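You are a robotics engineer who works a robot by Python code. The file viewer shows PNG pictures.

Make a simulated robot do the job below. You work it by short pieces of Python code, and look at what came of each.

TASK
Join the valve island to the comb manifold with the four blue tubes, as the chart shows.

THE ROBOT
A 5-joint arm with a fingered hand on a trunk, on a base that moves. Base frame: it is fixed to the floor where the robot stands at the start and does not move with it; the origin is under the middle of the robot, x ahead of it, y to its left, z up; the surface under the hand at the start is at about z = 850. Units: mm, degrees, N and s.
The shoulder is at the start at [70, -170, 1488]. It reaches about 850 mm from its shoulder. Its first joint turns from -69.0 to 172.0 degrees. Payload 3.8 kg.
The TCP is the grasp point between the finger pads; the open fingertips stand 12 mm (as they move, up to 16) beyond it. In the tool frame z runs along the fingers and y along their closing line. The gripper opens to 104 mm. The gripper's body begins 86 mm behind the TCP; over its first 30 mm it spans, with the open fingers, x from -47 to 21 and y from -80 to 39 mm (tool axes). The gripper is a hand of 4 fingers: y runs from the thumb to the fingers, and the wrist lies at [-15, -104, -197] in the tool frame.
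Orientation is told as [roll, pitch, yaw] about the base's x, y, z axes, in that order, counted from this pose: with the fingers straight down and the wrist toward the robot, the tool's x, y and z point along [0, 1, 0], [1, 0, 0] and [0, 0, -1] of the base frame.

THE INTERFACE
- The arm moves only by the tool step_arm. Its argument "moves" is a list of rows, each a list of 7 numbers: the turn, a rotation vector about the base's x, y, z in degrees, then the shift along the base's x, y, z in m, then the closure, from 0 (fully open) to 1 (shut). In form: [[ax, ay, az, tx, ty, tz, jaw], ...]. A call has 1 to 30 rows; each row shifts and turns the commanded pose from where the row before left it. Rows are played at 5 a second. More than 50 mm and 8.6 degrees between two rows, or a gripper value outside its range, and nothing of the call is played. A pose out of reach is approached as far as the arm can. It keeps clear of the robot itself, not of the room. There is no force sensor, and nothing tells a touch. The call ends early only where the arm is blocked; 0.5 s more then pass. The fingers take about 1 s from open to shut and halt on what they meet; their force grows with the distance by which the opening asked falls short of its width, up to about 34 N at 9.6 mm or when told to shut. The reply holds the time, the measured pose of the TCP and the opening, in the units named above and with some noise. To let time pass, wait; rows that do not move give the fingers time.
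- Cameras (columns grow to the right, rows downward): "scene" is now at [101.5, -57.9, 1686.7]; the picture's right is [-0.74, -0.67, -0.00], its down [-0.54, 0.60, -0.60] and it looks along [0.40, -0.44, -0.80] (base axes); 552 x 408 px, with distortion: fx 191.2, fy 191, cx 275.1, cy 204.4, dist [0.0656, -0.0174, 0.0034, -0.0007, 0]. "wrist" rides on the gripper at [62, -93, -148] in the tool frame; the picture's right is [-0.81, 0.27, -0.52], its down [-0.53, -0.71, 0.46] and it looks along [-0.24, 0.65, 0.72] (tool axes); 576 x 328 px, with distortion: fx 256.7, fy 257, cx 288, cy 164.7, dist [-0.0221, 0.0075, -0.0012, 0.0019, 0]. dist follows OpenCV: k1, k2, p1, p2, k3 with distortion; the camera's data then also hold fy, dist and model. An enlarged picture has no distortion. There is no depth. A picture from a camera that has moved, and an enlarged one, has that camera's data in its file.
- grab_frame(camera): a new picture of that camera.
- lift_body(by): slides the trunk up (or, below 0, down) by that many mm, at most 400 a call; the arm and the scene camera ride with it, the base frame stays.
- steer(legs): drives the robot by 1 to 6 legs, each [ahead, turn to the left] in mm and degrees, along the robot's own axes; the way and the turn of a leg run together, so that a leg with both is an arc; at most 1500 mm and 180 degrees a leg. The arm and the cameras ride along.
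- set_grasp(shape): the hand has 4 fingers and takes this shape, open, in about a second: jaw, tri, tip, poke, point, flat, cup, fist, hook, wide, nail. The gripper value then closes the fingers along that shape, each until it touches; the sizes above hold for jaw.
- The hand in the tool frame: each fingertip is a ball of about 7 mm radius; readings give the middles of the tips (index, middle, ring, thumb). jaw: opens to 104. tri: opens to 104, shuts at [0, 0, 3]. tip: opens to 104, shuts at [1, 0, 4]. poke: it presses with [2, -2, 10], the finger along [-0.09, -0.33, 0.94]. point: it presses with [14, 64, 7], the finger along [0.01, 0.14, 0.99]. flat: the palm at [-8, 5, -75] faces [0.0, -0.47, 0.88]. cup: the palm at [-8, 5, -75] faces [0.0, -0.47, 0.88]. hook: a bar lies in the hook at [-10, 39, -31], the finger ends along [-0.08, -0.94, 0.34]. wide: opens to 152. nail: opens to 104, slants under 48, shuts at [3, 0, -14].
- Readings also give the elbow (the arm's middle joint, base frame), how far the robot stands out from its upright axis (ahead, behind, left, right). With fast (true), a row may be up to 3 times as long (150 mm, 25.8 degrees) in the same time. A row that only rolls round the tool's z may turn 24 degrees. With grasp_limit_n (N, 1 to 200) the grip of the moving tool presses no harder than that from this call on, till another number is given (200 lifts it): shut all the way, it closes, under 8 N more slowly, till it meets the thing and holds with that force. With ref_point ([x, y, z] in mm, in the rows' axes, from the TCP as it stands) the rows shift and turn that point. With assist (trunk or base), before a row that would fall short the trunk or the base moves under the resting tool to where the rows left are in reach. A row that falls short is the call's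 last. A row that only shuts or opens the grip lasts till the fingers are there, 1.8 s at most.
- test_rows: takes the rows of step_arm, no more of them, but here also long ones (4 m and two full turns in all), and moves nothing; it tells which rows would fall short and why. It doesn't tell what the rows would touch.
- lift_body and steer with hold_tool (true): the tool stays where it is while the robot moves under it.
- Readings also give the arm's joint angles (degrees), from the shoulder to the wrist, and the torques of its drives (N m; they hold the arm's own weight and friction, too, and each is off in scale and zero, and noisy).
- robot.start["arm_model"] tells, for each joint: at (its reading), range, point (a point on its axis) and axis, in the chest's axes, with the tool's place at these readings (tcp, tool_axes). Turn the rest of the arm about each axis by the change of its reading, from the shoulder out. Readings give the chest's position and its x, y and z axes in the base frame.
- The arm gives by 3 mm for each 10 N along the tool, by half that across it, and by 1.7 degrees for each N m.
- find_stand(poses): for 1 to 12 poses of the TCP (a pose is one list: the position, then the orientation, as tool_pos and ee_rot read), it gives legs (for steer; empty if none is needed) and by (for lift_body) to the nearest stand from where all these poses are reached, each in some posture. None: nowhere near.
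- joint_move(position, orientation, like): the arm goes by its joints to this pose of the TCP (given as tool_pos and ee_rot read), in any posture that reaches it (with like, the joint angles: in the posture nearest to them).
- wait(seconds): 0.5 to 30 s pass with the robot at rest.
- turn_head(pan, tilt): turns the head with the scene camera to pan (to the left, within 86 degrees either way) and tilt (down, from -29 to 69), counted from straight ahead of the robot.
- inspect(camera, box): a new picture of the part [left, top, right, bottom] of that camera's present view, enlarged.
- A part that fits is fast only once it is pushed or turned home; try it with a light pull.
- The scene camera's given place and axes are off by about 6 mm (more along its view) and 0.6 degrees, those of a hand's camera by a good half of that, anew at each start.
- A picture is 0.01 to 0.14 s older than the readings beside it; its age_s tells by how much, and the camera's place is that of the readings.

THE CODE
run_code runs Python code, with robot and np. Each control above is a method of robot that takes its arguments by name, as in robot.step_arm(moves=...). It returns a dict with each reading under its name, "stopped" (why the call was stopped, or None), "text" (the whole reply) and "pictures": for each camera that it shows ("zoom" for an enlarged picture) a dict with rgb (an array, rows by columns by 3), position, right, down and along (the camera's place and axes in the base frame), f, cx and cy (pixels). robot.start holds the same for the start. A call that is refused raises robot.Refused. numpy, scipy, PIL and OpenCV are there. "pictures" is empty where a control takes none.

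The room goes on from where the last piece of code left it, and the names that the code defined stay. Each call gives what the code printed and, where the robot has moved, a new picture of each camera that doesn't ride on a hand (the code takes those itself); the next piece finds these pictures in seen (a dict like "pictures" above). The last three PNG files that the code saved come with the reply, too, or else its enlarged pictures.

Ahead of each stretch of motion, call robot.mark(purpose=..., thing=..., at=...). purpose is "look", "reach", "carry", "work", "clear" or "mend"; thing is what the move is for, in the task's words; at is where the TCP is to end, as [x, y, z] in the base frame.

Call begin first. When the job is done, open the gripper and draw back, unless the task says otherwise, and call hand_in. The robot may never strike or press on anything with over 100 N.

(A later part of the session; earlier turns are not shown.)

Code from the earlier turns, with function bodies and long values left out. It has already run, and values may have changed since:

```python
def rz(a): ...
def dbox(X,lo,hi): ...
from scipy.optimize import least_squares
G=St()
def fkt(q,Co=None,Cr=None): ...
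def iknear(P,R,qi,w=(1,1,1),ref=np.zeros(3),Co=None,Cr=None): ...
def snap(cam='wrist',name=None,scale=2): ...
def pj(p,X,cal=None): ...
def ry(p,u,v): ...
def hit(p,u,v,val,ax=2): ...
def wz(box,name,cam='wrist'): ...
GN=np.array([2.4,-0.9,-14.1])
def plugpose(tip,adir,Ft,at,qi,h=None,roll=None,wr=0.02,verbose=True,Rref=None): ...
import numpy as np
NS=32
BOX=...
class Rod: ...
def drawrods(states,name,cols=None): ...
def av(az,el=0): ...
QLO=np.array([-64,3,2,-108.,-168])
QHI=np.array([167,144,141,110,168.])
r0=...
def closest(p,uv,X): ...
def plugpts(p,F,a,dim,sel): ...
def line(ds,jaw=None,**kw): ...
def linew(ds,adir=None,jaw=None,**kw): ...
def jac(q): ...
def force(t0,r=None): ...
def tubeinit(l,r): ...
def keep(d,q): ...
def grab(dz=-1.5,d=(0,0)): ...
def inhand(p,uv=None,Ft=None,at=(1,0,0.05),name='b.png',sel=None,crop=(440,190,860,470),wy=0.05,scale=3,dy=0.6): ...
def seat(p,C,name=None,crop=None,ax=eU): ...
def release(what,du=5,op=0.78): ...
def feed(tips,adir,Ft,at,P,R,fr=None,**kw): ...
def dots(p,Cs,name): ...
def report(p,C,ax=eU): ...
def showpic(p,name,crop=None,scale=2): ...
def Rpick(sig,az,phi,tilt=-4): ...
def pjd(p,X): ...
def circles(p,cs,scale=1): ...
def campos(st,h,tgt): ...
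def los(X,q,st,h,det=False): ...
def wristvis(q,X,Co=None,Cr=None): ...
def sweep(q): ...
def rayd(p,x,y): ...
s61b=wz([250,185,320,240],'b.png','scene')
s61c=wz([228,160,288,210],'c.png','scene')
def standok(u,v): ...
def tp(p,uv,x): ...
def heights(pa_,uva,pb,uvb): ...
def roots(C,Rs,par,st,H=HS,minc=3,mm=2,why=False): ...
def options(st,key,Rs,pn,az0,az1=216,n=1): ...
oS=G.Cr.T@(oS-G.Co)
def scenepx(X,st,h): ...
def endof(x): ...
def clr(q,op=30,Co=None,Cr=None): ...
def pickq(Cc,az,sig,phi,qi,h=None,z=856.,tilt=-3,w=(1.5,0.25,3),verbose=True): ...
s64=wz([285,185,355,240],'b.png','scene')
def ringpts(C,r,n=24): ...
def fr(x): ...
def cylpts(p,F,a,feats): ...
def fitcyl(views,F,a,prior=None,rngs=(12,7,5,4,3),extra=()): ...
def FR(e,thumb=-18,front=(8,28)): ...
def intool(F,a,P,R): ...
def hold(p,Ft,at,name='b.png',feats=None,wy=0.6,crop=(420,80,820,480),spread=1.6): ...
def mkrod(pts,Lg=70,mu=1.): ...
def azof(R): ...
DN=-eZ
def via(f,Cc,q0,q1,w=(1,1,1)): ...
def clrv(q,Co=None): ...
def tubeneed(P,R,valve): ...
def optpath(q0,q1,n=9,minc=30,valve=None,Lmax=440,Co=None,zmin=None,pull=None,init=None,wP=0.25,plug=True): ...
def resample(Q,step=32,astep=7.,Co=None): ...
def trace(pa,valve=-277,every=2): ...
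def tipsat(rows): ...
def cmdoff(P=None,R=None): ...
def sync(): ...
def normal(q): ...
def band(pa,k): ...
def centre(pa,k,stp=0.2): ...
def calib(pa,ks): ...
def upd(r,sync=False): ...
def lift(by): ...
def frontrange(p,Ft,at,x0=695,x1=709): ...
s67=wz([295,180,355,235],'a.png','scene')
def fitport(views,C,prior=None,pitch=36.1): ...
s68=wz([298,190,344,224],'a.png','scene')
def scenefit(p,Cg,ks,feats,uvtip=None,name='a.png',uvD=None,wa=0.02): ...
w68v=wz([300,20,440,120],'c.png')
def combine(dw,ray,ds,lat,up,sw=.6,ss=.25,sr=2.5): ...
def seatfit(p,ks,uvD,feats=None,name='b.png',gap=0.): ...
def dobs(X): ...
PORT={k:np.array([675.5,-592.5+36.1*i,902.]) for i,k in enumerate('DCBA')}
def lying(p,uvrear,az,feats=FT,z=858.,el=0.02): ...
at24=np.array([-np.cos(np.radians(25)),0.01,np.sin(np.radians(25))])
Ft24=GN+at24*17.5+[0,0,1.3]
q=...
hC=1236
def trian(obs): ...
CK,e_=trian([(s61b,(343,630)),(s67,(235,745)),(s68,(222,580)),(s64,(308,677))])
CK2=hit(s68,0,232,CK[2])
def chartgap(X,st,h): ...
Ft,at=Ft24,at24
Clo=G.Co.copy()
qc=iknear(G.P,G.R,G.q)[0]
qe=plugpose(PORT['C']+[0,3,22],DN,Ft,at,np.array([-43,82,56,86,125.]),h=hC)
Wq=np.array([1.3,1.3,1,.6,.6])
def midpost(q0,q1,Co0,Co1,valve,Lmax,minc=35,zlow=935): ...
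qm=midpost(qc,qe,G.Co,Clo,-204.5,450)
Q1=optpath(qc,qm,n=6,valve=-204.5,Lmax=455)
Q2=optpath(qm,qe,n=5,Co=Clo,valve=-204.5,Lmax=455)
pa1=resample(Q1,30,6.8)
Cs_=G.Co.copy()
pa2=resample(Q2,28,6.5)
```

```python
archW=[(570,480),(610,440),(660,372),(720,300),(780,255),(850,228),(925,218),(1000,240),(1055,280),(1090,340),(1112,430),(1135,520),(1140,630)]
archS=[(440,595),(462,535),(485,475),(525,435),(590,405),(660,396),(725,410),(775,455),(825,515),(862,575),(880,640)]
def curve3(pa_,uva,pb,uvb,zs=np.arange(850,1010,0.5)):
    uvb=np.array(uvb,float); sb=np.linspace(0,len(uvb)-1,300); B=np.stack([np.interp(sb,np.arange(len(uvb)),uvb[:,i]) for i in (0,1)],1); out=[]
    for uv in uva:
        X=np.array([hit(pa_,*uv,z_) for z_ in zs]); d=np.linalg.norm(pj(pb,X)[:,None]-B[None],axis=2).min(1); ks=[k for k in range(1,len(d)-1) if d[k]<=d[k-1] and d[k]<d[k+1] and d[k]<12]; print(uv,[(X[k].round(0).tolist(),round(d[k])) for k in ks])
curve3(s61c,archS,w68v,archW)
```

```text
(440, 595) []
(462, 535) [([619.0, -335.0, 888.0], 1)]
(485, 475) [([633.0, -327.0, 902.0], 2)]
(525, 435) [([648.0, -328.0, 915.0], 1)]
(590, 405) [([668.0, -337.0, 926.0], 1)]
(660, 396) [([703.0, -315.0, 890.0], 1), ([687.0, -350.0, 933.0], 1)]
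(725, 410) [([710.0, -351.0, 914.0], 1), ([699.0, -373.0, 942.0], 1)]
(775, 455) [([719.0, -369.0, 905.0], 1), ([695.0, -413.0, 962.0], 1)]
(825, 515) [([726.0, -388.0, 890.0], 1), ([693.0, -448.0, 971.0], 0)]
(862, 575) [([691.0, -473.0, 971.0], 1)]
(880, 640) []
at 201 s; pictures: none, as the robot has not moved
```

```python
_dobs2=dobs; ARCH=[True]
def dobs(X):
    d=_dobs2(X)
    if ARCH[0]: d[...,1]=np.minimum(d[...,1],np.minimum(dbox(X,(615,-360,850),(715,-322,935)),dbox(X,(705,-395,850),(732,-345,915))))
    return d
def twopart(qc,qe,Clo,valve,Lmax,zlow=950,pull2=None):
    qm=midpost(qc,qe,G.Co,Clo,valve,Lmax-5,zlow=zlow)
    Q1=optpath(qc,qm,n=6,valve=valve,Lmax=Lmax); Q2=optpath(qm,qe,n=5,Co=Clo,valve=valve,Lmax=Lmax,pull=pull2)
    pa1=resample(Q1,30,6.8); trace(pa1,valve,3); Cs_=G.Co.copy(); G.Co=Clo; pa2=resample(Q2,28,6.5); trace(pa2,valve,2); G.Co=Cs_; return pa1,pa2
pa1,pa2=twopart(qc,qe,Clo,-204.5,455)
p1=[(647,-204.5,894.5),(617,-204.5,894.5),(588,-222,893),(577,-265,897),(590,-320,898),(625,-372,890),(690,-425,878),(750,-448,872),(805,-462,878),(850,-479,884),(878,-491,884)]
print(np.linalg.norm(np.diff(np.array(p1,float),axis=0),axis=1).sum())
def plugroute(pa,Co=None): 
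    out=[]
    for q in pa: P,R=fkt(q,Co)[:2]; out.append((P+R@(Ft-at*15),R@at))
    return out
rt=plugroute(pa1[2::4]+[pa1[-1]])+plugroute([pa1[-1]]+pa2[3::4]+[pa2[-1]],Clo)+[(PORT['C']+[0,0,15],DN+[1e-3,0,0])]
rr=mkrod(p1); S_=rr.carry(rt,end=1,other=True); drawrods(S_[1:],'a.png')
```

```text
[ 863. -484.  884.] az -23 el 6 [-14.  52.  62. -47.  54.] W [ 745. -560. 1042.] [46. 23.  7.] 403
[ 853. -437.  917.] az -11 el -5 [-19.  58.  63. -28.  64.] W [ 776. -563. 1068.] [68. 23.  7.] 368
[ 832. -398.  967.] az 3 el -17 [-24.  66.  61.  -4.  76.] W [ 817. -556. 1106.] [85. 16.  3.] 346
[ 801. -377. 1035.] az 19 el -30 [-27.  74.  56.  21.  89.] W [ 855. -538. 1160.] [62. 11.  3.] 358
[ 770. -373. 1107.] az 32 el -41 [-28.  81.  51.  41. 102.] W [ 879. -513. 1222.] [38. 11.  3.] 404
[ 763. -374. 1125.] az 35 el -44 [-28.  83.  50.  46. 104.] W [ 882. -507. 1237.] [35. 11.  3.] 419
[ 761. -376.  962.] az 37 el -44 [-29.  84.  50.  48. 105.] W [ 883. -505. 1075.] [34. 11.  3.] 315
[ 742. -397.  987.] az 44 el -49 [-32.  88.  48.  59. 108.] W [ 888. -495. 1104.] [29. 11.  3.] 338
[ 719. -432.  992.] az 49 el -58 [-35.  90.  49.  70. 113.] W [ 887. -494. 1105.] [30. 11.  3.] 364
[ 702. -474.  985.] az 53 el -70 [-38.  88.  50.  78. 117.] W [ 886. -504. 1085.] [31. 11.  3.] 388
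[ 687. -519.  970.] az 56 el -81 [-41.  86.  53.  84. 122.] W [ 883. -524. 1050.] [34. 11.  3.] 410
[ 678. -549.  957.] az 56 el -89 [-43.  83.  56.  86. 125.] W [ 879. -544. 1022.] [18. 20.  7.] 425
[ 676. -553.  956.] az 130 el -90 [-43.  83.  56.  86. 125.] W [ 878. -547. 1018.] [16. 20.  7.] 427
513.4532698949032
at 201 s; pictures: a.png
```

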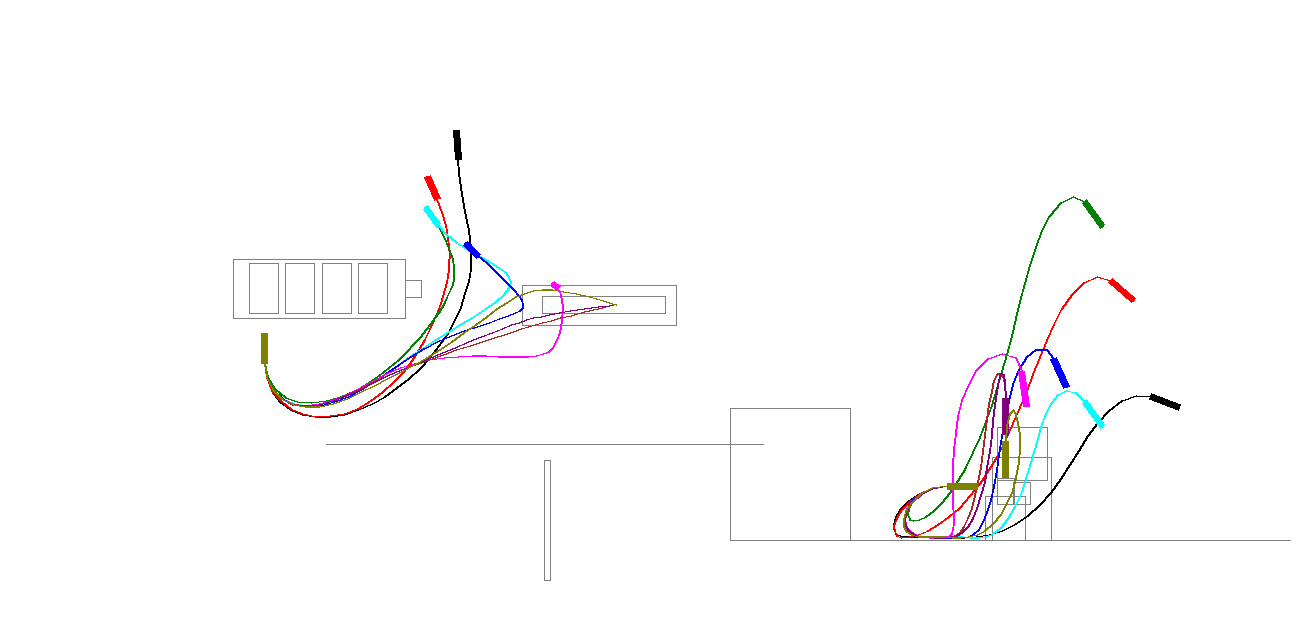

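```python
LT=465.; DS=LT/NS
BOX2=BOX+[((630,-345,800),(715,-322,930))]
BLO=np.array([b[0] for b in BOX2],float); BHI=np.array([b[1] for b in BOX2],float)
base_=[((845,-440,930),av(-10,-5)),((790,-410,1010),av(10,-25))]
cands=dict(a=base_+[((700,-430,1120),av(50,-58)),((700,-430,953),av(50,-58)),((660,-480,985),av(80,-70)),((655,-535,975),av(100,-83))],
           b=base_+[((660,-440,1125),av(70,-62)),((660,-440,958),av(70,-62)),((640,-490,975),av(100,-72)),((645,-540,970),av(130,-83))],
           c=base_+[((690,-450,1120),av(50,-65)),((690,-450,953),av(50,-65)),((680,-500,975),av(60,-78))])
for k,rt in cands.items():
    rr=mkrod(p1); S_=rr.carry(rt+[(PORT['C']+[0,3,50],av(90,-89.9)),(PORT['C']+[0,0,15],av(90,-89.9))],end=1,other=True); drawrods(S_,k+'.png'); print(k,S_[-1][18:33:2].round(0).tolist())
```

```text
a [[601.0, -411.0, 857.0], [609.0, -436.0, 868.0], [618.0, -458.0, 885.0], [626.0, -476.0, 906.0], [635.0, -493.0, 928.0], [646.0, -512.0, 947.0], [661.0, -534.0, 956.0], [674.0, -554.0, 945.0]]
b [[591.0, -411.0, 858.0], [601.0, -435.0, 869.0], [612.0, -457.0, 885.0], [621.0, -476.0, 906.0], [632.0, -493.0, 927.0], [644.0, -512.0, 945.0], [659.0, -534.0, 955.0], [673.0, -553.0, 945.0]]
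c [[597.0, -411.0, 858.0], [606.0, -436.0, 869.0], [615.0, -457.0, 885.0], [624.0, -476.0, 906.0], [634.0, -493.0, 928.0], [645.0, -512.0, 946.0], [660.0, -534.0, 956.0], [673.0, -553.0, 945.0]]
at 201 s; pictures: a.png, b.png, c.png
```

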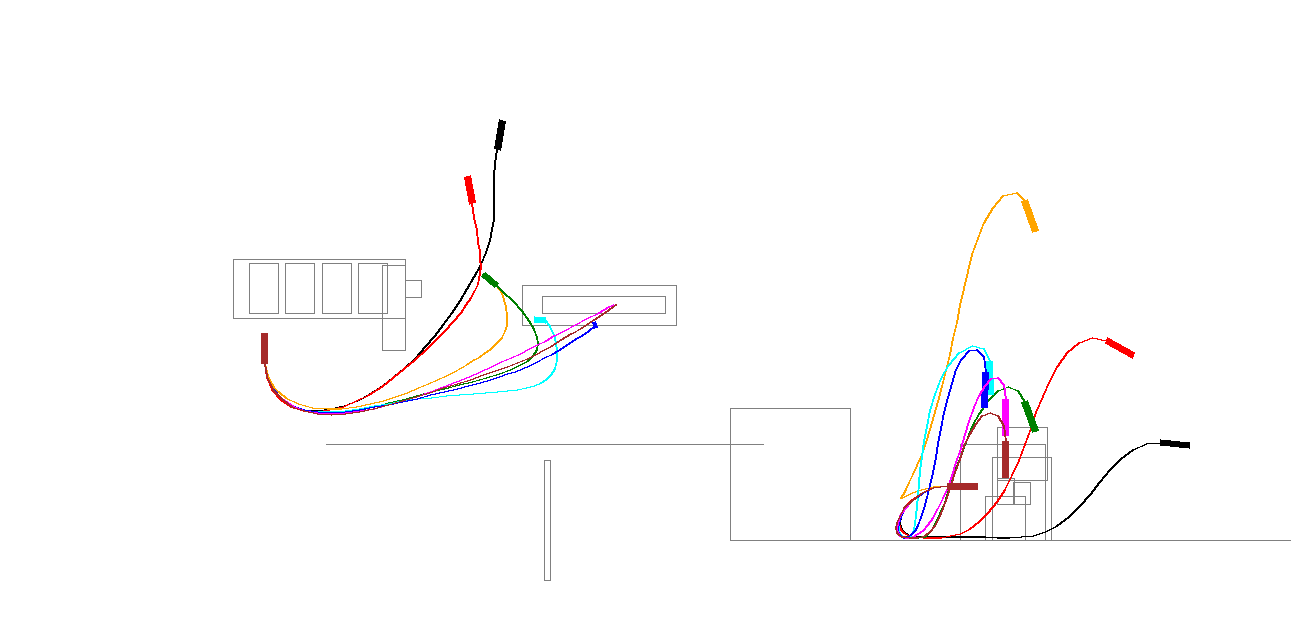

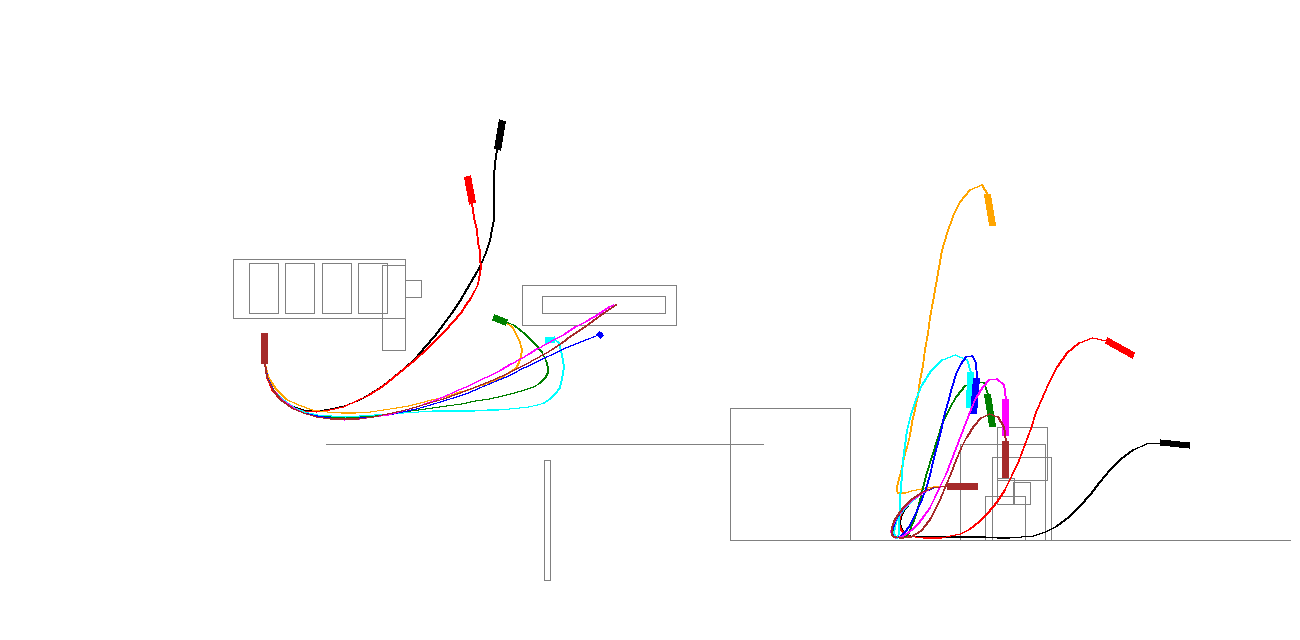

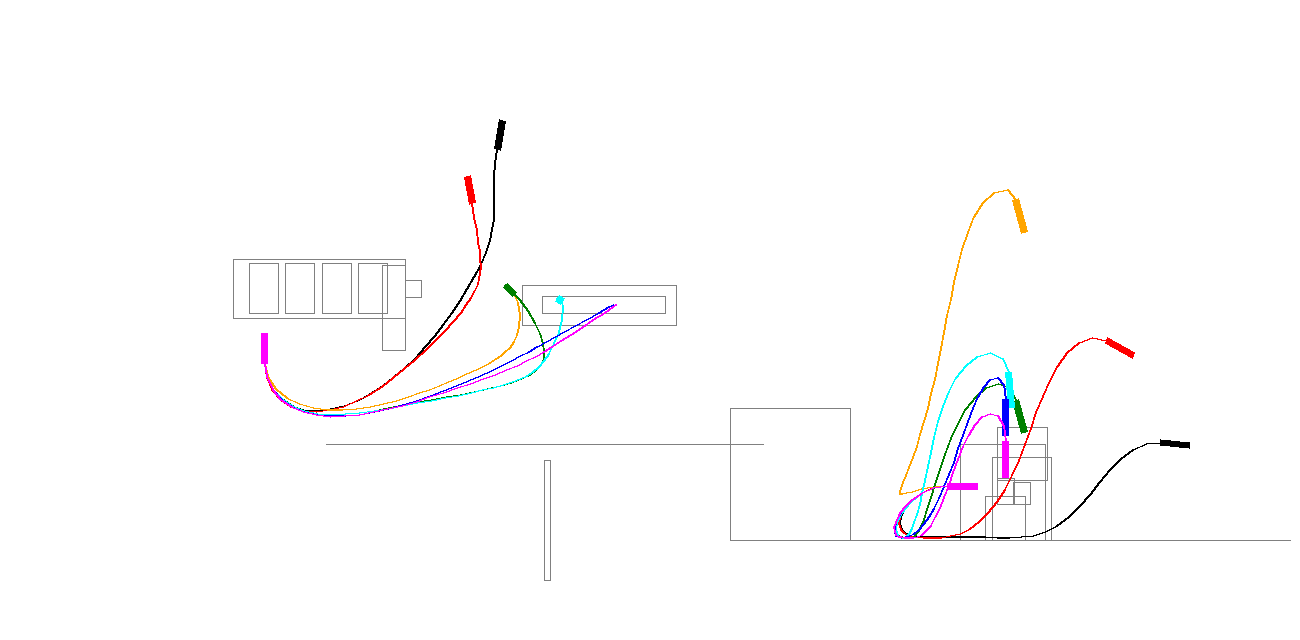

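```python
import inspect as _ins, types
names=[k for k,v in list(globals().items()) if isinstance(v,types.FunctionType)]
out=[]
for k in names:
    try: out.append(k+str(_ins.signature(globals()[k]))[:110])
    except Exception as e: out.append(k+'?')
print('\n'.join(out))
print([k for k in G.__dict__ if not k.startswith('__')])
```

```text
save(p, name)
zoom(box, name, cam='scene')
ray(p, u, v)
onz(p, u, v, z)
proj(p, X)
T(X)
B(t)
tri(*obs)
fk(q, pts=False)
onu(p, u, v, uu)
rz(a)
rv(ax, a)
ikc(P, R, br=0)
qmargin(q)
Rbase(sig, s)
dbox(X, lo, hi)
dchart(X, a, b, v0, v1)
dobs(X)
clearance(P, R, E, W, S, det=False)
evalpose(P, R, st, hz, br=0)
feas(C, s, sig, st, tilts, phis=(0,), minc=5)
f(C, az, qi, el=0, sig=1, verbose=True)
fkc(q)
eul2R(e)
R2eul(R)
mkrows(P, R, poses, jaws)
least_squares(fun, x0, jac='2-point', bounds=(-inf, inf), method='trf', ftol=1e-08, xtol=1e-08, gtol=1e-08, x_scale=None, l
ikpos(p, q6, q7, qi)
ikp(p, qi)
table(C, s, sig, st, tilts, phis=(0,), minc=5, w=1.5)
drive(st, legs, n=10)
upd(r, sync=False)
show()
fkt(q, Co=None, Cr=None)
iknear(P, R, qi, w=(1, 1, 1), ref=array([0., 0., 0.]), Co=None, Cr=None)
clr(q, op=30, Co=None, Cr=None)
plan(wps, step=32, astep=6.5, ease=True, verbose=True, nmin=3)
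torows(poses, jaws)
go(qs, jaw=None, test=False, poses=None, **kw)
mark(purpose, thing, P)
snap(cam='wrist', name=None, scale=2)
wz(box, name, cam='wrist')
clearF(P, R, E, W, S)
Rvert(sig, phi, az)
feasR(C, Rs, par, st, minc=5)
camT(p, cal=None)
pj(p, X, cal=None)
ry(p, u, v)
hit(p, u, v, val, ax=2)
ob(name, p, u, v)
ba(verbose=True)
rel(R, Rref)
dirv(a)
map_coordinates(input, coordinates, output=None, order=3, mode='constant', cval=0.0, prefilter=True)
gaussian_filter(input, sigma, order=0, output=None, mode='reflect', cval=0.0, truncate=4.0, *, radius=None, axes=None)
basis(a)
plugpts(p, F, a, dim, sel)
edges(p, X, N, rng)
overlay(p, name, pts=(), pts2=(), crop=None, scale=1)
fitplug(views, F, a, prior=None, free=(), rngs=(14, 8, 5, 4))
toolpose(p)
actual()
syncp()
tips(op)
pickpose(F, a, sig, qi, tilt=0, w=(1, 1, 3), zlow=856.8, xs=2.0, op=22, pitch=0)
inhand(p, uv=None, Ft=None, at=(1, 0, 0.05), name='b.png', sel=None, crop=(440, 190, 860, 470), wy=0.05, scale=3, dy
planpick(F, a, sig, h, qi, tilt=-3, zlow=857, w=(2, 1, 3), pitch=0)
ontable(p, uv, az, sel=None, z=857, name=None, crop=None)
shift(dP, n=3, jaw=None, w=(1, 1, 1), **kw)
lift(by)
nailpose(F, a, sig, qi, h=None, z=860.0, tilt=0, pitch=0, w=(3, 0.3, 3), back=14.0, verbose=True)
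_clr(q, op=35, Co=None, Cr=None)
lag()
plugpose(tip, adir, Ft, at, qi, h=None, roll=None, wr=0.02, verbose=True, Rref=None)
wp(C, az, qi, el=0, sig=1, verbose=True)
safe(pa, minc=0)
minimize(fun, x0, args=(), method=None, jac=None, hess=None, hessp=None, bounds=None, constraints=(), tol=None, callba
sdf(X)
drawrods(states, name, cols=None)
av(az, el=0)
route_q(route, q=None, sig=1, verbose=False)
truecmd(n=10)
collarpts(p, C, ax, Rc, hc)
fitrow(views, C4, ax, row, free=(), prior=None, name=None, crop=None)
closest(p, uv, X)
align(tip, adir, Ft, at, test=False, n=None, step=6, P=None, R=None, **kw)
measure(Cguess, nb=(1, 2), sel=None, box=(190, 140, 320, 230), ax=None, row=None)
_plugpts(p, F, a, dim, sel)
line(ds, jaw=None, **kw)
linew(ds, adir=None, jaw=None, **kw)
jac(q)
force(t0, r=None)
tubeinit(l, r)
keep(d, q)
grab(dz=-1.5, d=(0, 0))
seat(p, C, name=None, crop=None, ax=array([1., 0., 0.]))
release(what, du=5, op=0.78)
los(X, q, st, h, det=False)
feed(tips, adir, Ft, at, P, R, fr=None, **kw)
dots(p, Cs, name)
report(p, C, ax=array([1., 0., 0.]))
showpic(p, name, crop=None, scale=2)
Rpick(sig, az, phi, tilt=-4)
roots(C, Rs, par, st, H=array([1488., 1464., 1440., 1416., 1392., 1368., 1344., 1320., 1296., 1272., 1248., 1224., 
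standok(u, v)
pjd(p, X)
circles(p, cs, scale=1)
campos(st, h, tgt)
wristvis(q, X, Co=None, Cr=None)
sweep(q)
rayd(p, x, y)
tp(p, uv, x)
heights(pa_, uva, pb, uvb)
options(st, key, Rs, pn, az0, az1=216, n=1)
scenepx(X, st, h)
endof(x)
pickq(Cc, az, sig, phi, qi, h=None, z=856.0, tilt=-3, w=(1.5, 0.25, 3), verbose=True)
ringpts(C, r, n=24)
fr(x)
cylpts(p, F, a, feats)
fitcyl(views, F, a, prior=None, rngs=(12, 7, 5, 4, 3), extra=())
FR(e, thumb=-18, front=(8, 28))
intool(F, a, P, R)
hold(p, Ft, at, name='b.png', feats=None, wy=0.6, crop=(420, 80, 820, 480), spread=1.6)
mkrod(pts, Lg=70, mu=1.0)
azof(R)
pp(X)
via(f, Cc, q0, q1, w=(1, 1, 1))
trace(pa, valve=-277, every=2)
clrv(q, Co=None)
tubeneed(P, R, valve)
optpath(q0, q1, n=9, minc=30, valve=None, Lmax=440, Co=None, zmin=None, pull=None, init=None, wP=0.25, plug=True)
resample(Q, step=32, astep=7.0, Co=None)
tipsat(rows)
cmdoff(P=None, R=None)
sync()
normal(q)
band(pa, k)
centre(pa, k, stp=0.2)
calib(pa, ks)
_upd0(r, sync=False)
frontrange(p, Ft, at, x0=695, x1=709)
fitport(views, C, prior=None, pitch=36.1)
scenefit(p, Cg, ks, feats, uvtip=None, name='a.png', uvD=None, wa=0.02)
combine(dw, ray, ds, lat, up, sw=0.6, ss=0.25, sr=2.5)
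seatfit(p, ks, uvD, feats=None, name='b.png', gap=0.0)
_dobs1(X)
lying(p, uvrear, az, feats=[('s', 7, -26, -2, 1, 10), ('s', 7, -26, -2, -1, 10), ('c', 6, -28, -60, 60, 10), ('c', 
trian(obs)
chartgap(X, st, h)
midpost(q0, q1, Co0, Co1, valve, Lmax, minc=35, zlow=935)
curve3(pa_, uva, pb, uvb, zs=array([ 850. ,  850.5,  851. ,  851.5,  852. ,  852.5,  853. ,  853.5,  854. ,  854.5, 
_dobs2(X)
twopart(qc, qe, Clo, valve, Lmax, zlow=950, pull2=None)
plugroute(pa, Co=None)
['log', 'r', 'q', 'Pm', 'Rm', 'Co', 'Cr', 'st', 'P', 'R', 'jaw', 'pics', 'fix', 'hfix', 'hread', 'Dtool']
at 201 s; pictures: none, as the robot has not moved
```

```python
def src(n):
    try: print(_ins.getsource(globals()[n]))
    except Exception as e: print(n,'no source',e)
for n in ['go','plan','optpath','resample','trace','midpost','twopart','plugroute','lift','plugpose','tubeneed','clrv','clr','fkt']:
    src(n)
```

```text
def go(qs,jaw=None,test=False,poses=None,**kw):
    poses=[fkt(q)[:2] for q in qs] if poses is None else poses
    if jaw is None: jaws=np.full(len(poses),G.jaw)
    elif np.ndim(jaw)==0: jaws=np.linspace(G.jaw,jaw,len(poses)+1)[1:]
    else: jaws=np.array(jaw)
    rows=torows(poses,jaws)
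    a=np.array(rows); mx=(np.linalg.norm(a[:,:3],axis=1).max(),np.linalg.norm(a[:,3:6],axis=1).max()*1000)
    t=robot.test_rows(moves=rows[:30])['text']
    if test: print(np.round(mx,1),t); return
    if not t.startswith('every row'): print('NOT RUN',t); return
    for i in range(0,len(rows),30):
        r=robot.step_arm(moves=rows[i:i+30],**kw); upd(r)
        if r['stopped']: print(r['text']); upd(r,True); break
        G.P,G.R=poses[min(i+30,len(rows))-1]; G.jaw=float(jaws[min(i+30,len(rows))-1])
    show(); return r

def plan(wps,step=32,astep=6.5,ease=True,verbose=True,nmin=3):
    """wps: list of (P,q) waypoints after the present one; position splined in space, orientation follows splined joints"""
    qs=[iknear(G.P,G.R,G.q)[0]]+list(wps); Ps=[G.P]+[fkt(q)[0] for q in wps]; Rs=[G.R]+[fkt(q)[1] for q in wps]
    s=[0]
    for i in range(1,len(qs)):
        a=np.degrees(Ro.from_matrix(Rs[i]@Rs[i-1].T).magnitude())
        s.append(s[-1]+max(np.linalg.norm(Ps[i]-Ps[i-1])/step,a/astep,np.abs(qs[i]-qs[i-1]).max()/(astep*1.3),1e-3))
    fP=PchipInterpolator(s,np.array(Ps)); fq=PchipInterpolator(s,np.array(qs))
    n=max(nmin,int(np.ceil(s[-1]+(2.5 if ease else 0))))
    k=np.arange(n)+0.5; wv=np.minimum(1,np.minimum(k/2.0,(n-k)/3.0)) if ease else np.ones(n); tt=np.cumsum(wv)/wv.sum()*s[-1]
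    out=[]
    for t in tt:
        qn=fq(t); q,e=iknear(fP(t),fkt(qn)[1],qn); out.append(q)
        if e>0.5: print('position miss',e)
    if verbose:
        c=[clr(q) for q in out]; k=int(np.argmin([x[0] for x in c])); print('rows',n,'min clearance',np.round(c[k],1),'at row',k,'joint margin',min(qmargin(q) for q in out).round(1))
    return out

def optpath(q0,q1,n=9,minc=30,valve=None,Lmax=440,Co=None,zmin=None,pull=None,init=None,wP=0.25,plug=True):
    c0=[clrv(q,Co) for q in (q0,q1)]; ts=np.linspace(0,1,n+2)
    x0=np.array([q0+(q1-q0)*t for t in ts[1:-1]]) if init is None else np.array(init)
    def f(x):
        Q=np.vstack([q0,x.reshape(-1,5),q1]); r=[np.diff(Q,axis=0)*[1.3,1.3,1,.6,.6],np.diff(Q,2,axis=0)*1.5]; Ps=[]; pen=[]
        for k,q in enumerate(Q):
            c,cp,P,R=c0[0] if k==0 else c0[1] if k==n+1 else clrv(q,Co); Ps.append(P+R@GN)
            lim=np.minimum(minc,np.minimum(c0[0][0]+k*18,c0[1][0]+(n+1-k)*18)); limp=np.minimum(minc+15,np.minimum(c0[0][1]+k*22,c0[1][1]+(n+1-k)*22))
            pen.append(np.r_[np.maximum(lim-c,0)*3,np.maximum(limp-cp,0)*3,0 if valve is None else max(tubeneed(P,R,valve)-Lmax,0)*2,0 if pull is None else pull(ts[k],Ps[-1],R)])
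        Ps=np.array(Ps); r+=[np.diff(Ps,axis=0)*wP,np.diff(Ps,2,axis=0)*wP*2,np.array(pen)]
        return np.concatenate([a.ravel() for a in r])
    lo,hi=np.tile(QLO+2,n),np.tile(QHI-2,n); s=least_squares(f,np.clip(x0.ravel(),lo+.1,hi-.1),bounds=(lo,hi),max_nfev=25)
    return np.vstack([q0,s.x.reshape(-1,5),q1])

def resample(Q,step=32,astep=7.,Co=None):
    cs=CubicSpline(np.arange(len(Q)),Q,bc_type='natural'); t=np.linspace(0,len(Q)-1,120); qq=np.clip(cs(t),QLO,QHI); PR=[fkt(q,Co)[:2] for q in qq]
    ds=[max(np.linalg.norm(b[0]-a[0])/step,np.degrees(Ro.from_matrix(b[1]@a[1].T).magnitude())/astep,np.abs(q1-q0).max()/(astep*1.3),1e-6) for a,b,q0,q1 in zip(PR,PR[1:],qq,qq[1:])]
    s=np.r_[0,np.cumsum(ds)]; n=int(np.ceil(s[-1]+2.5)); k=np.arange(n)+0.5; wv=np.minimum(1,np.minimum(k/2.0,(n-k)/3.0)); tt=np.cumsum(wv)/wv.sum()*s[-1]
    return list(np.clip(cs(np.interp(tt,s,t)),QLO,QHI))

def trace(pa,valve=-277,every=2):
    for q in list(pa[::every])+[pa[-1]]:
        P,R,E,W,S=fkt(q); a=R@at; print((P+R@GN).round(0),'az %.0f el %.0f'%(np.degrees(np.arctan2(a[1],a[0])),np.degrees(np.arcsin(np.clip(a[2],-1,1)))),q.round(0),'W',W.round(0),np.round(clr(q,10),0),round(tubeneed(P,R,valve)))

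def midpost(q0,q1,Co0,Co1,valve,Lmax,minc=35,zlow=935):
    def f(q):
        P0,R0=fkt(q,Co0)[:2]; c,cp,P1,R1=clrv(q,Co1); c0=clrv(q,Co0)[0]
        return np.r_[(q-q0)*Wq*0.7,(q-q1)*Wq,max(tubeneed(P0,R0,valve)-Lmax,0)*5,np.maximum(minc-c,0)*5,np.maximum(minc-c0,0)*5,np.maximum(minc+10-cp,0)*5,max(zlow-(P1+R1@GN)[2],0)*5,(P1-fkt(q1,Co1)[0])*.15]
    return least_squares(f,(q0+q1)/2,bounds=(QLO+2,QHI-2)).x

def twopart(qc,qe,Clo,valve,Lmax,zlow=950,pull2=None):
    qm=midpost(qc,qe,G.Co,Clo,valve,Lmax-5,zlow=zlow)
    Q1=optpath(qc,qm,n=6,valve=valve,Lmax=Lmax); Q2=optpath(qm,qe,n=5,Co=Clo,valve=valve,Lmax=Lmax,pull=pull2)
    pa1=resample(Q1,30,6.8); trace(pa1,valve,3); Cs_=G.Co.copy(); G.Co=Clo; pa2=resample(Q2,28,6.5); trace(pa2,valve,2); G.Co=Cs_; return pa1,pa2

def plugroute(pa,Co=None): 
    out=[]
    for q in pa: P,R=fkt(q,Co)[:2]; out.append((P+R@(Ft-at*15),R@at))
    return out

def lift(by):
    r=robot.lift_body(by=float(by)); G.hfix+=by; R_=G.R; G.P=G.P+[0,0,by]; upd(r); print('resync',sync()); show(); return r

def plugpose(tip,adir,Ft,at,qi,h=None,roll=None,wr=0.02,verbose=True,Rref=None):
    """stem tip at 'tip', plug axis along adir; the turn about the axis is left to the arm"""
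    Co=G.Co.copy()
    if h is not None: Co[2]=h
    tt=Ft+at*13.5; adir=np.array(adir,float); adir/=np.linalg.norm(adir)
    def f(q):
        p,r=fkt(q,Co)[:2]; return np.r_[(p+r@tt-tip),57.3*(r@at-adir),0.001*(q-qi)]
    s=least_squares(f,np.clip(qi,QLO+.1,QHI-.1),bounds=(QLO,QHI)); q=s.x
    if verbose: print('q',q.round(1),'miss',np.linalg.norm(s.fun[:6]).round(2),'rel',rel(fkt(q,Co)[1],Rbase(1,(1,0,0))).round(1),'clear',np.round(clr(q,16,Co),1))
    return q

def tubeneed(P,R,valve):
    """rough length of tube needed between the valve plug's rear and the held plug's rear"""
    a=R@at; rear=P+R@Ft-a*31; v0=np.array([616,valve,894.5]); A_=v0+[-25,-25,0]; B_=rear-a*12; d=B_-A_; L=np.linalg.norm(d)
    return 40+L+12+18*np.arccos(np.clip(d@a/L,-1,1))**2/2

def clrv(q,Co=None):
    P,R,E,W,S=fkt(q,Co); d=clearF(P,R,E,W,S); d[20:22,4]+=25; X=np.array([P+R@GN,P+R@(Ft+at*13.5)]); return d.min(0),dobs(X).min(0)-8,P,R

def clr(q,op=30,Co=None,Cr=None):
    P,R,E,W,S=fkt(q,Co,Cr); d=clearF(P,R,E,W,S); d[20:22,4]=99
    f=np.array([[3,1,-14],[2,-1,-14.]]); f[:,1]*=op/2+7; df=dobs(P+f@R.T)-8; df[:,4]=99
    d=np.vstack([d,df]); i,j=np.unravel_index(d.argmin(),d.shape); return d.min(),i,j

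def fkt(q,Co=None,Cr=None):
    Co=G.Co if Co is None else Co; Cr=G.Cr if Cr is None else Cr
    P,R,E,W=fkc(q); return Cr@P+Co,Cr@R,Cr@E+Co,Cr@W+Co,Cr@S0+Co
at 201 s; pictures: none, as the robot has not moved
```

```python
p=snap('scene','a.png'); 
print(scenepx(np.array([675,-520,900.]),G.st,G.hfix), scenepx(np.array([640,-240,900.]),G.st,G.hfix))
p2=wz([200,110,380,243],'b.png','scene')
p3=snap('wrist','c.png')
```

```text
[308. 209.] [277. 171.]
at 201 s; pictures: a.png, b.png, c.png
```

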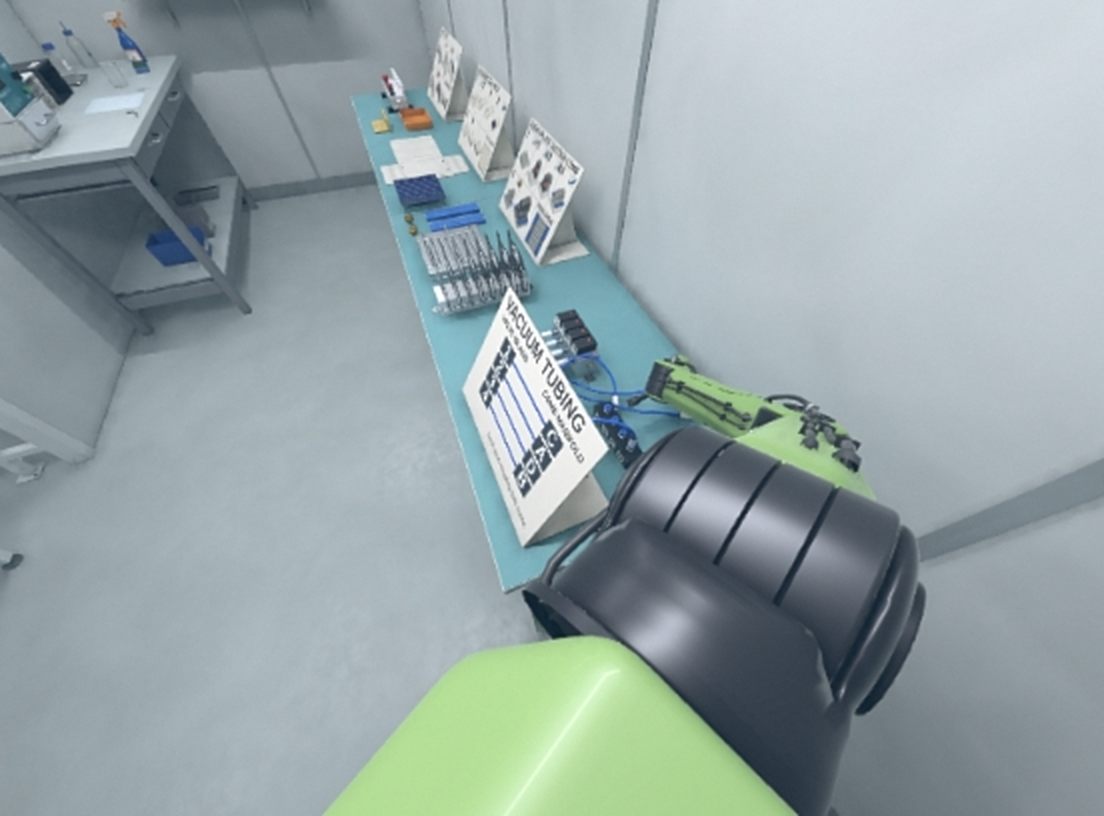

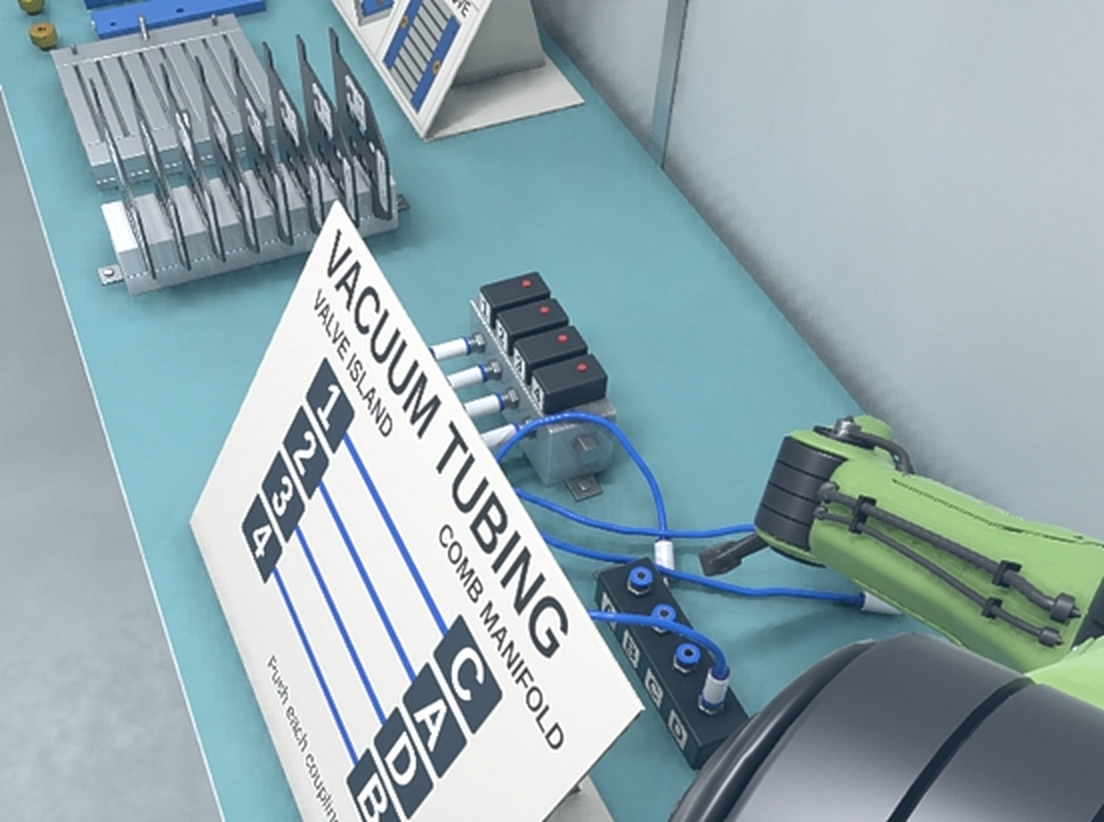

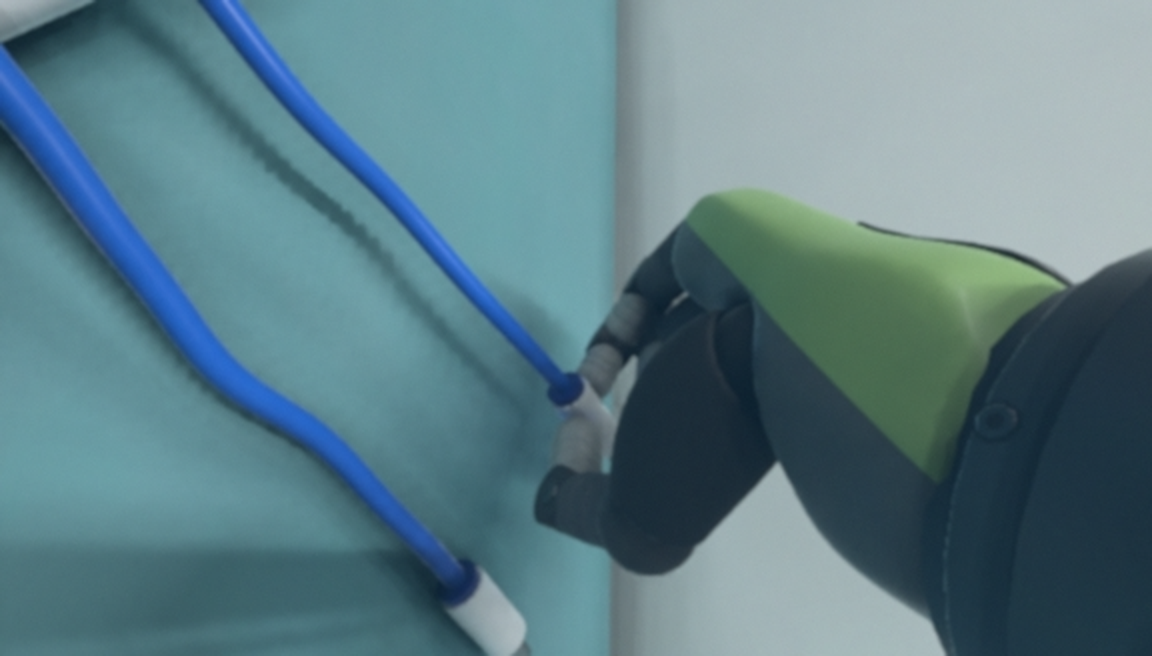

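```python
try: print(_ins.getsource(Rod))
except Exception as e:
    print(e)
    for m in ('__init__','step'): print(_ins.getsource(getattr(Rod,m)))
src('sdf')
print(type(cands), {k:np.array(v,dtype=object) for k,v in cands.items()} if isinstance(cands,dict) else cands)
print(np.array(base_).round(0) if not isinstance(base_,dict) else base_)
print(BOX2, np.array(p1).round(0) if not isinstance(p1,dict) else '')
```

```text
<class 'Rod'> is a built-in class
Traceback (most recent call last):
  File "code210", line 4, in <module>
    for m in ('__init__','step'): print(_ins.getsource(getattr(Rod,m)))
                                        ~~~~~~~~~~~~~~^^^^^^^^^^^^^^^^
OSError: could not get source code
at 201 s; pictures: none, as the robot has not moved
```

```python
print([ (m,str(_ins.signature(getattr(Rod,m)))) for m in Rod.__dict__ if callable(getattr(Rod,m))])
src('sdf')
print(type(cands))
try:
    for k,v in (cands.items() if isinstance(cands,dict) else enumerate(cands)): print(k,v)
except Exception as e: print(e)
print(base_)
print(BOX2)
try: print(np.array(p1).round(0))
except Exception as e: print(e)
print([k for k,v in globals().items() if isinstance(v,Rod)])
```

```text
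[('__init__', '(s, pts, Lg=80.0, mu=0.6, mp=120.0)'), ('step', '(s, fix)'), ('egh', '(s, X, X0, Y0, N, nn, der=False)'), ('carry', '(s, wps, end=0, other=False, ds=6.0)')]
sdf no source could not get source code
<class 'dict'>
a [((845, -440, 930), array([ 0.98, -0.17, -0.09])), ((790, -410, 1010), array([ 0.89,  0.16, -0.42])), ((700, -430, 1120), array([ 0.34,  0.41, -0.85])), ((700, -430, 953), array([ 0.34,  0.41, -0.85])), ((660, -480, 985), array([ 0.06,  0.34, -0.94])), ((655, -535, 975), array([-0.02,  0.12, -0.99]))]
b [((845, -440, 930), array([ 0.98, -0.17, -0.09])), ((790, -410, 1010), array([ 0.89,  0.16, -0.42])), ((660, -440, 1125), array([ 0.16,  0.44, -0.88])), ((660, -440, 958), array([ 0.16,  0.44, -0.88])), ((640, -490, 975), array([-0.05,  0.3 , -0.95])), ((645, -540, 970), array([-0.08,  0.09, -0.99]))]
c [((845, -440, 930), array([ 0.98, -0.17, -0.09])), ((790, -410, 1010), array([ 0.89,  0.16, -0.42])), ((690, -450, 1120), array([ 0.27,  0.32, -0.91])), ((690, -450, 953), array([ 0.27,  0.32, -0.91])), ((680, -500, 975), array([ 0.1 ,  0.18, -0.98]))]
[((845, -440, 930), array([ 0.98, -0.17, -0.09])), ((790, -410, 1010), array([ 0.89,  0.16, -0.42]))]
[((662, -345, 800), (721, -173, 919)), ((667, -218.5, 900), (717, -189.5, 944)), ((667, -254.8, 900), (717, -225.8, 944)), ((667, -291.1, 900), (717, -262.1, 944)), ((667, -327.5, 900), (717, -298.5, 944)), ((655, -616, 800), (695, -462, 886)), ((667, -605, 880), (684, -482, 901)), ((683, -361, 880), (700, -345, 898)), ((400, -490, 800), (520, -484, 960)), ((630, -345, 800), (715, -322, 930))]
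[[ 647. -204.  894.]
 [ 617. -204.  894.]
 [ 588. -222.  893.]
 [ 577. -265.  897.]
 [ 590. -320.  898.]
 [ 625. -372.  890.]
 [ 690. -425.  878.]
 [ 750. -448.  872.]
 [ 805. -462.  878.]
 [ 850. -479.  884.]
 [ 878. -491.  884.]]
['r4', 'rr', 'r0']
at 201 s; pictures: none, as the robot has not moved
```

```python
qc=iknear(G.P,G.R,G.q)[0]
def gpost(grip,a,qi,Co=None,wa=25):
    a=np.array(a,float); a/=np.linalg.norm(a)
    def f(q):
        P,R=fkt(q,Co)[:2]; return np.r_[P+R@GN-grip,wa*(R@at-a),0.002*(q-qi)]
    return least_squares(f,qi,bounds=(QLO+2,QHI-2)).x
for g,a in [((695,-440,1125),av(50,-60)),((690,-450,1125),av(50,-65)),((690,-445,1135),av(50,-62)),((680,-450,1125),av(55,-65))]:
    qm=gpost(np.array(g,float),a,np.array([-30,80,56,57,104.]))
    P,R=fkt(qm)[:2]; P1,R1=fkt(qm,Clo)[:2]
    print(g,qm.round(0),'need',round(tubeneed(P,R,-204.5)),'hi',np.round(clr(qm,10),0),'lo',np.round(clr(qm,10,Clo),0),'plug',clrv(qm,Clo)[1].round(0), 'az hand',round(azof(R)))
    print('   lo all',clrv(qm,Clo)[0].round(0))
P,R=fkt(qe,Clo)[:2]; print(P+R@GN,P+R@(Ft+at*13.5),azof(R),tubeneed(P,R,-204.5))
```

```text
(695, -440, 1125) [-35.  86.  55.  63. 111.] need 455 hi [52. 11.  3.] lo [47. 26.  1.] plug [211.  29. 397. 247.  72.  76.  45.  52. 117.] az hand 189
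   lo all [120.  47. 369.  52. 111.  68.  60.  52. 120.]
(690, -450, 1125) [-35.  85.  55.  66. 115.] need 460 hi [51. 11.  3.] lo [45. 26.  1.] plug [206.  40. 408. 253.  71.  88.  38.  39. 109.] az hand 192
   lo all [120.  45. 377.  51. 107.  73.  60.  50. 112.]
(690, -445, 1135) [-36.  88.  55.  66. 113.] need 465 hi [54. 11.  3.] lo [54. 11.  3.] plug [201.  39. 402. 252.  82.  83.  50.  50. 111.] az hand 194
   lo all [120.  55. 373.  54. 119.  76.  70.  60. 112.]
(680, -450, 1125) [-34.  84.  57.  65. 114.] need 461 hi [58. 11.  3.] lo [44. 20.  7.] plug [198.  42. 406. 264.  71.  87.  38.  37. 100.] az hand 191
   lo all [119.  45. 377.  58. 107.  73.  57.  44. 103.]
[ 676.49 -552.77  955.55] [ 675.5 -553.4  924. ] 212.59924741379234 427.4992055833362
at 201 s; pictures: none, as the robot has not moved
```

```python
import copy,time
qm=gpost(np.array([692,-438,1110.]),av(50,-60),np.array([-35,86,55,63,111.]))
P,R=fkt(qm)[:2]; print(qm.round(0),round(tubeneed(P,R,-204.5)),np.round(clr(qm,10,Clo),0),clrv(qm,Clo)[1].round(0))
qe=plugpose(PORT['C']+[0,0,60],DN,Ft,at,qe,h=1236)
t0=time.time()
Q1=optpath(qc,qm,n=6,valve=-204.5,Lmax=447)
pa1=resample(Q1,30,6.8); trace(pa1,-204.5,2)
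print(time.time()-t0)
```

```text
[-33.  83.  57.  60. 111.] 441 [32. 26.  1.] [216.  23. 394. 250.  57.  73.  35.  47. 114.]
q [-44.4  88.6  54.6  94.5 124.4] miss 0.0 rel [  0.6  65.  138.4] clear [33.8 28.   7. ]
[ 862. -484.  884.] az -22 el 6 [-14.  52.  63. -47.  54.] W [ 744. -560. 1042.] [45. 23.  7.] 403
[ 852. -457.  901.] az -14 el -0 [-19.  56.  65. -35.  59.] W [ 760. -567. 1056.] [50. 23.  7.] 379
[ 834. -432.  923.] az -4 el -8 [-23.  60.  65. -20.  67.] W [ 782. -571. 1073.] [65. 23.  7.] 355
[ 811. -417.  948.] az 6 el -17 [-27.  65.  64.  -4.  75.] W [ 805. -570. 1094.] [79. 27.  1.] 340
[ 784. -410.  979.] az 16 el -27 [-30.  69.  62.  12.  83.] W [ 827. -563. 1117.] [76. 28.  1.] 338
[ 755. -411. 1014.] az 26 el -37 [-32.  73.  60.  28.  91.] W [ 844. -552. 1143.] [73. 11.  3.] 353
[ 727. -420. 1054.] az 36 el -47 [-33.  78.  58.  42. 100.] W [ 856. -538. 1172.] [61. 11.  3.] 385
[ 701. -432. 1095.] az 46 el -57 [-33.  81.  57.  55. 108.] W [ 860. -521. 1201.] [57. 11.  3.] 425
[ 692. -438. 1110.] az 50 el -60 [-33.  83.  57.  60. 111.] W [ 861. -515. 1211.] [56. 11.  3.] 441
[ 692. -438. 1110.] az 50 el -60 [-33.  83.  57.  60. 111.] W [ 861. -515. 1211.] [56. 11.  3.] 441
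3.1914408206939697
at 201 s; pictures: none, as the robot has not moved
```

```python
Cs_=G.Co.copy(); G.Co=Clo
qv=gpost(np.array([672,-492,985.]),av(60,-76),(qm+qe)/2)
pa2=None
Q2=np.array([qm,qv,qe]); pa2=resample(Q2,26,6.5); trace(pa2,-204.5,1)
G.Co=Cs_
rr=copy.deepcopy(r0)
print(rr.X[[0,1,-2,-1]].round(0))
wps=plugroute(pa1[::2]+[pa1[-1]])+plugroute([qm],Clo)+plugroute(pa2[::2]+[pa2[-1]],Clo)
t0=time.time(); S=rr.carry(wps,end=1); print(time.time()-t0,len(S))
drawrods(S[::max(1,len(S)//8)]+[S[-1]],'a.png')
```

```text
[ 690. -441.  946.] az 51 el -61 [-34.  83.  56.  61. 111.] W [ 861. -514. 1047.] [35. 26.  1.] 341
[ 684. -451.  957.] az 54 el -64 [-35.  85.  56.  66. 114.] W [ 862. -510. 1054.] [44. 26.  1.] 353
[ 678. -466.  969.] az 57 el -69 [-36.  86.  56.  71. 117.] W [ 863. -506. 1063.] [54. 11.  3.] 369
[ 674. -482.  980.] az 59 el -73 [-37.  88.  55.  77. 119.] W [ 864. -503. 1070.] [53. 11.  3.] 385
[ 671. -500.  988.] az 61 el -78 [-39.  89.  55.  82. 121.] W [ 865. -502. 1072.] [52. 11.  3.] 402
[ 672. -522.  991.] az 62 el -83 [-41.  89.  55.  87. 123.] W [ 868. -506. 1068.] [48. 20.  7.] 419
[ 674. -541.  993.] az 63 el -87 [-43.  89.  55.  91. 124.] W [ 871. -512. 1062.] [40. 20.  7.] 433
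[ 676. -552.  993.] az 63 el -89 [-44.  89.  55.  94. 124.] W [ 873. -516. 1058.] [37. 28.  7.] 442
[ 676. -556.  994.] az -152 el -90 [-44.  89.  55.  94. 124.] W [ 874. -517. 1056.] [35. 28.  7.] 445
[ 676. -556.  994.] az -152 el -90 [-44.  89.  55.  94. 124.] W [ 874. -517. 1056.] [35. 28.  7.] 445
[[ 718. -438. 1154.]
 [ 692. -452. 1156.]
 [ 754. -432.  855.]
 [ 755. -462.  857.]]
10.546540975570679 17
at 201 s; pictures: a.png
```

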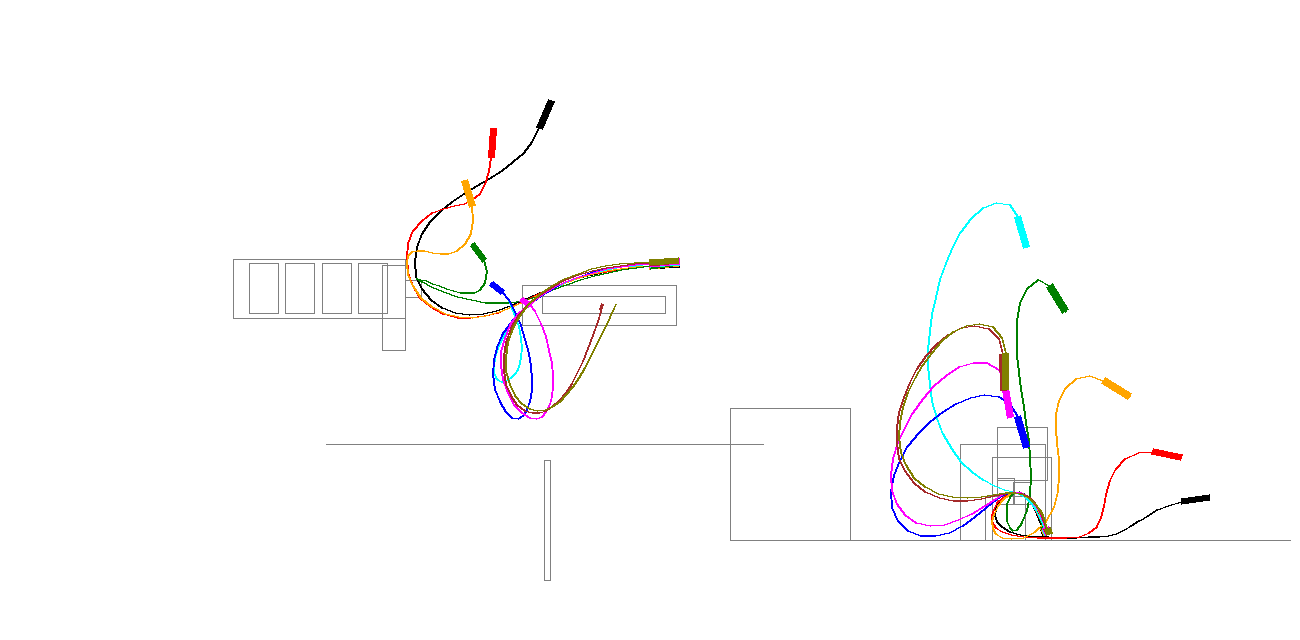

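```python
qe=plugpose(PORT['C']+[0,0,30],DN,Ft,at,qe,h=1236)
Cs_=G.Co.copy(); G.Co=Clo
qv=gpost(np.array([672,-492,980.]),av(60,-76),(qm+qe)/2)
Q2=np.array([qm,qv,qe]); pa2=resample(Q2,26,6.5); trace(pa2,-204.5,1)
G.Co=Cs_
rr=mkrod(p1)
print(rr.X[[0,1,-2,-1]].round(0), np.linalg.norm(np.diff(rr.X,axis=0),axis=1).sum())
wps=plugroute(pa1[::2]+[pa1[-1]])+plugroute([qm],Clo)+plugroute(pa2[::2]+[pa2[-1]],Clo)
t0=time.time(); S=rr.carry(wps,end=1); print(time.time()-t0,len(S))
drawrods(S[::max(1,len(S)//8)]+[S[-1]],'a.png')
```

```text
q [-43.7  84.2  55.9  88.3 124.9] miss 0.0 rel [  0.6  65.  145.1] clear [16.1 28.   7. ]
[ 690. -441.  946.] az 51 el -61 [-34.  83.  56.  61. 111.] W [ 861. -514. 1047.] [35. 26.  1.] 341
[ 684. -451.  956.] az 54 el -64 [-35.  85.  56.  65. 114.] W [ 862. -510. 1054.] [44. 26.  1.] 352
[ 678. -466.  968.] az 57 el -69 [-36.  86.  56.  71. 116.] W [ 863. -506. 1062.] [54. 11.  3.] 368
[ 673. -482.  977.] az 59 el -73 [-37.  87.  56.  76. 119.] W [ 863. -505. 1066.] [54. 11.  3.] 384
[ 672. -502.  980.] az 61 el -78 [-39.  87.  55.  81. 121.] W [ 866. -508. 1063.] [51. 11.  3.] 399
[ 673. -524.  976.] az 61 el -83 [-41.  87.  56.  85. 123.] W [ 870. -518. 1051.] [37. 20.  7.] 413
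[ 675. -542.  969.] az 61 el -87 [-42.  85.  56.  87. 124.] W [ 874. -530. 1037.] [24. 20.  7.] 424
[ 676. -552.  965.] az 61 el -90 [-43.  84.  56.  88. 125.] W [ 877. -538. 1029.] [18. 20.  7.] 431
[ 676. -556.  964.] az 33 el -90 [-44.  84.  56.  88. 125.] W [ 877. -541. 1026.] [17. 20.  7.] 433
[ 676. -556.  964.] az 33 el -90 [-44.  84.  56.  88. 125.] W [ 877. -541. 1026.] [17. 20.  7.] 433
[[ 647. -204.  894.]
 [ 617. -204.  894.]
 [ 850. -479.  884.]
 [ 878. -491.  884.]] 525.5613195886164
4.703370571136475 17
at 201 s; pictures: a.png
```

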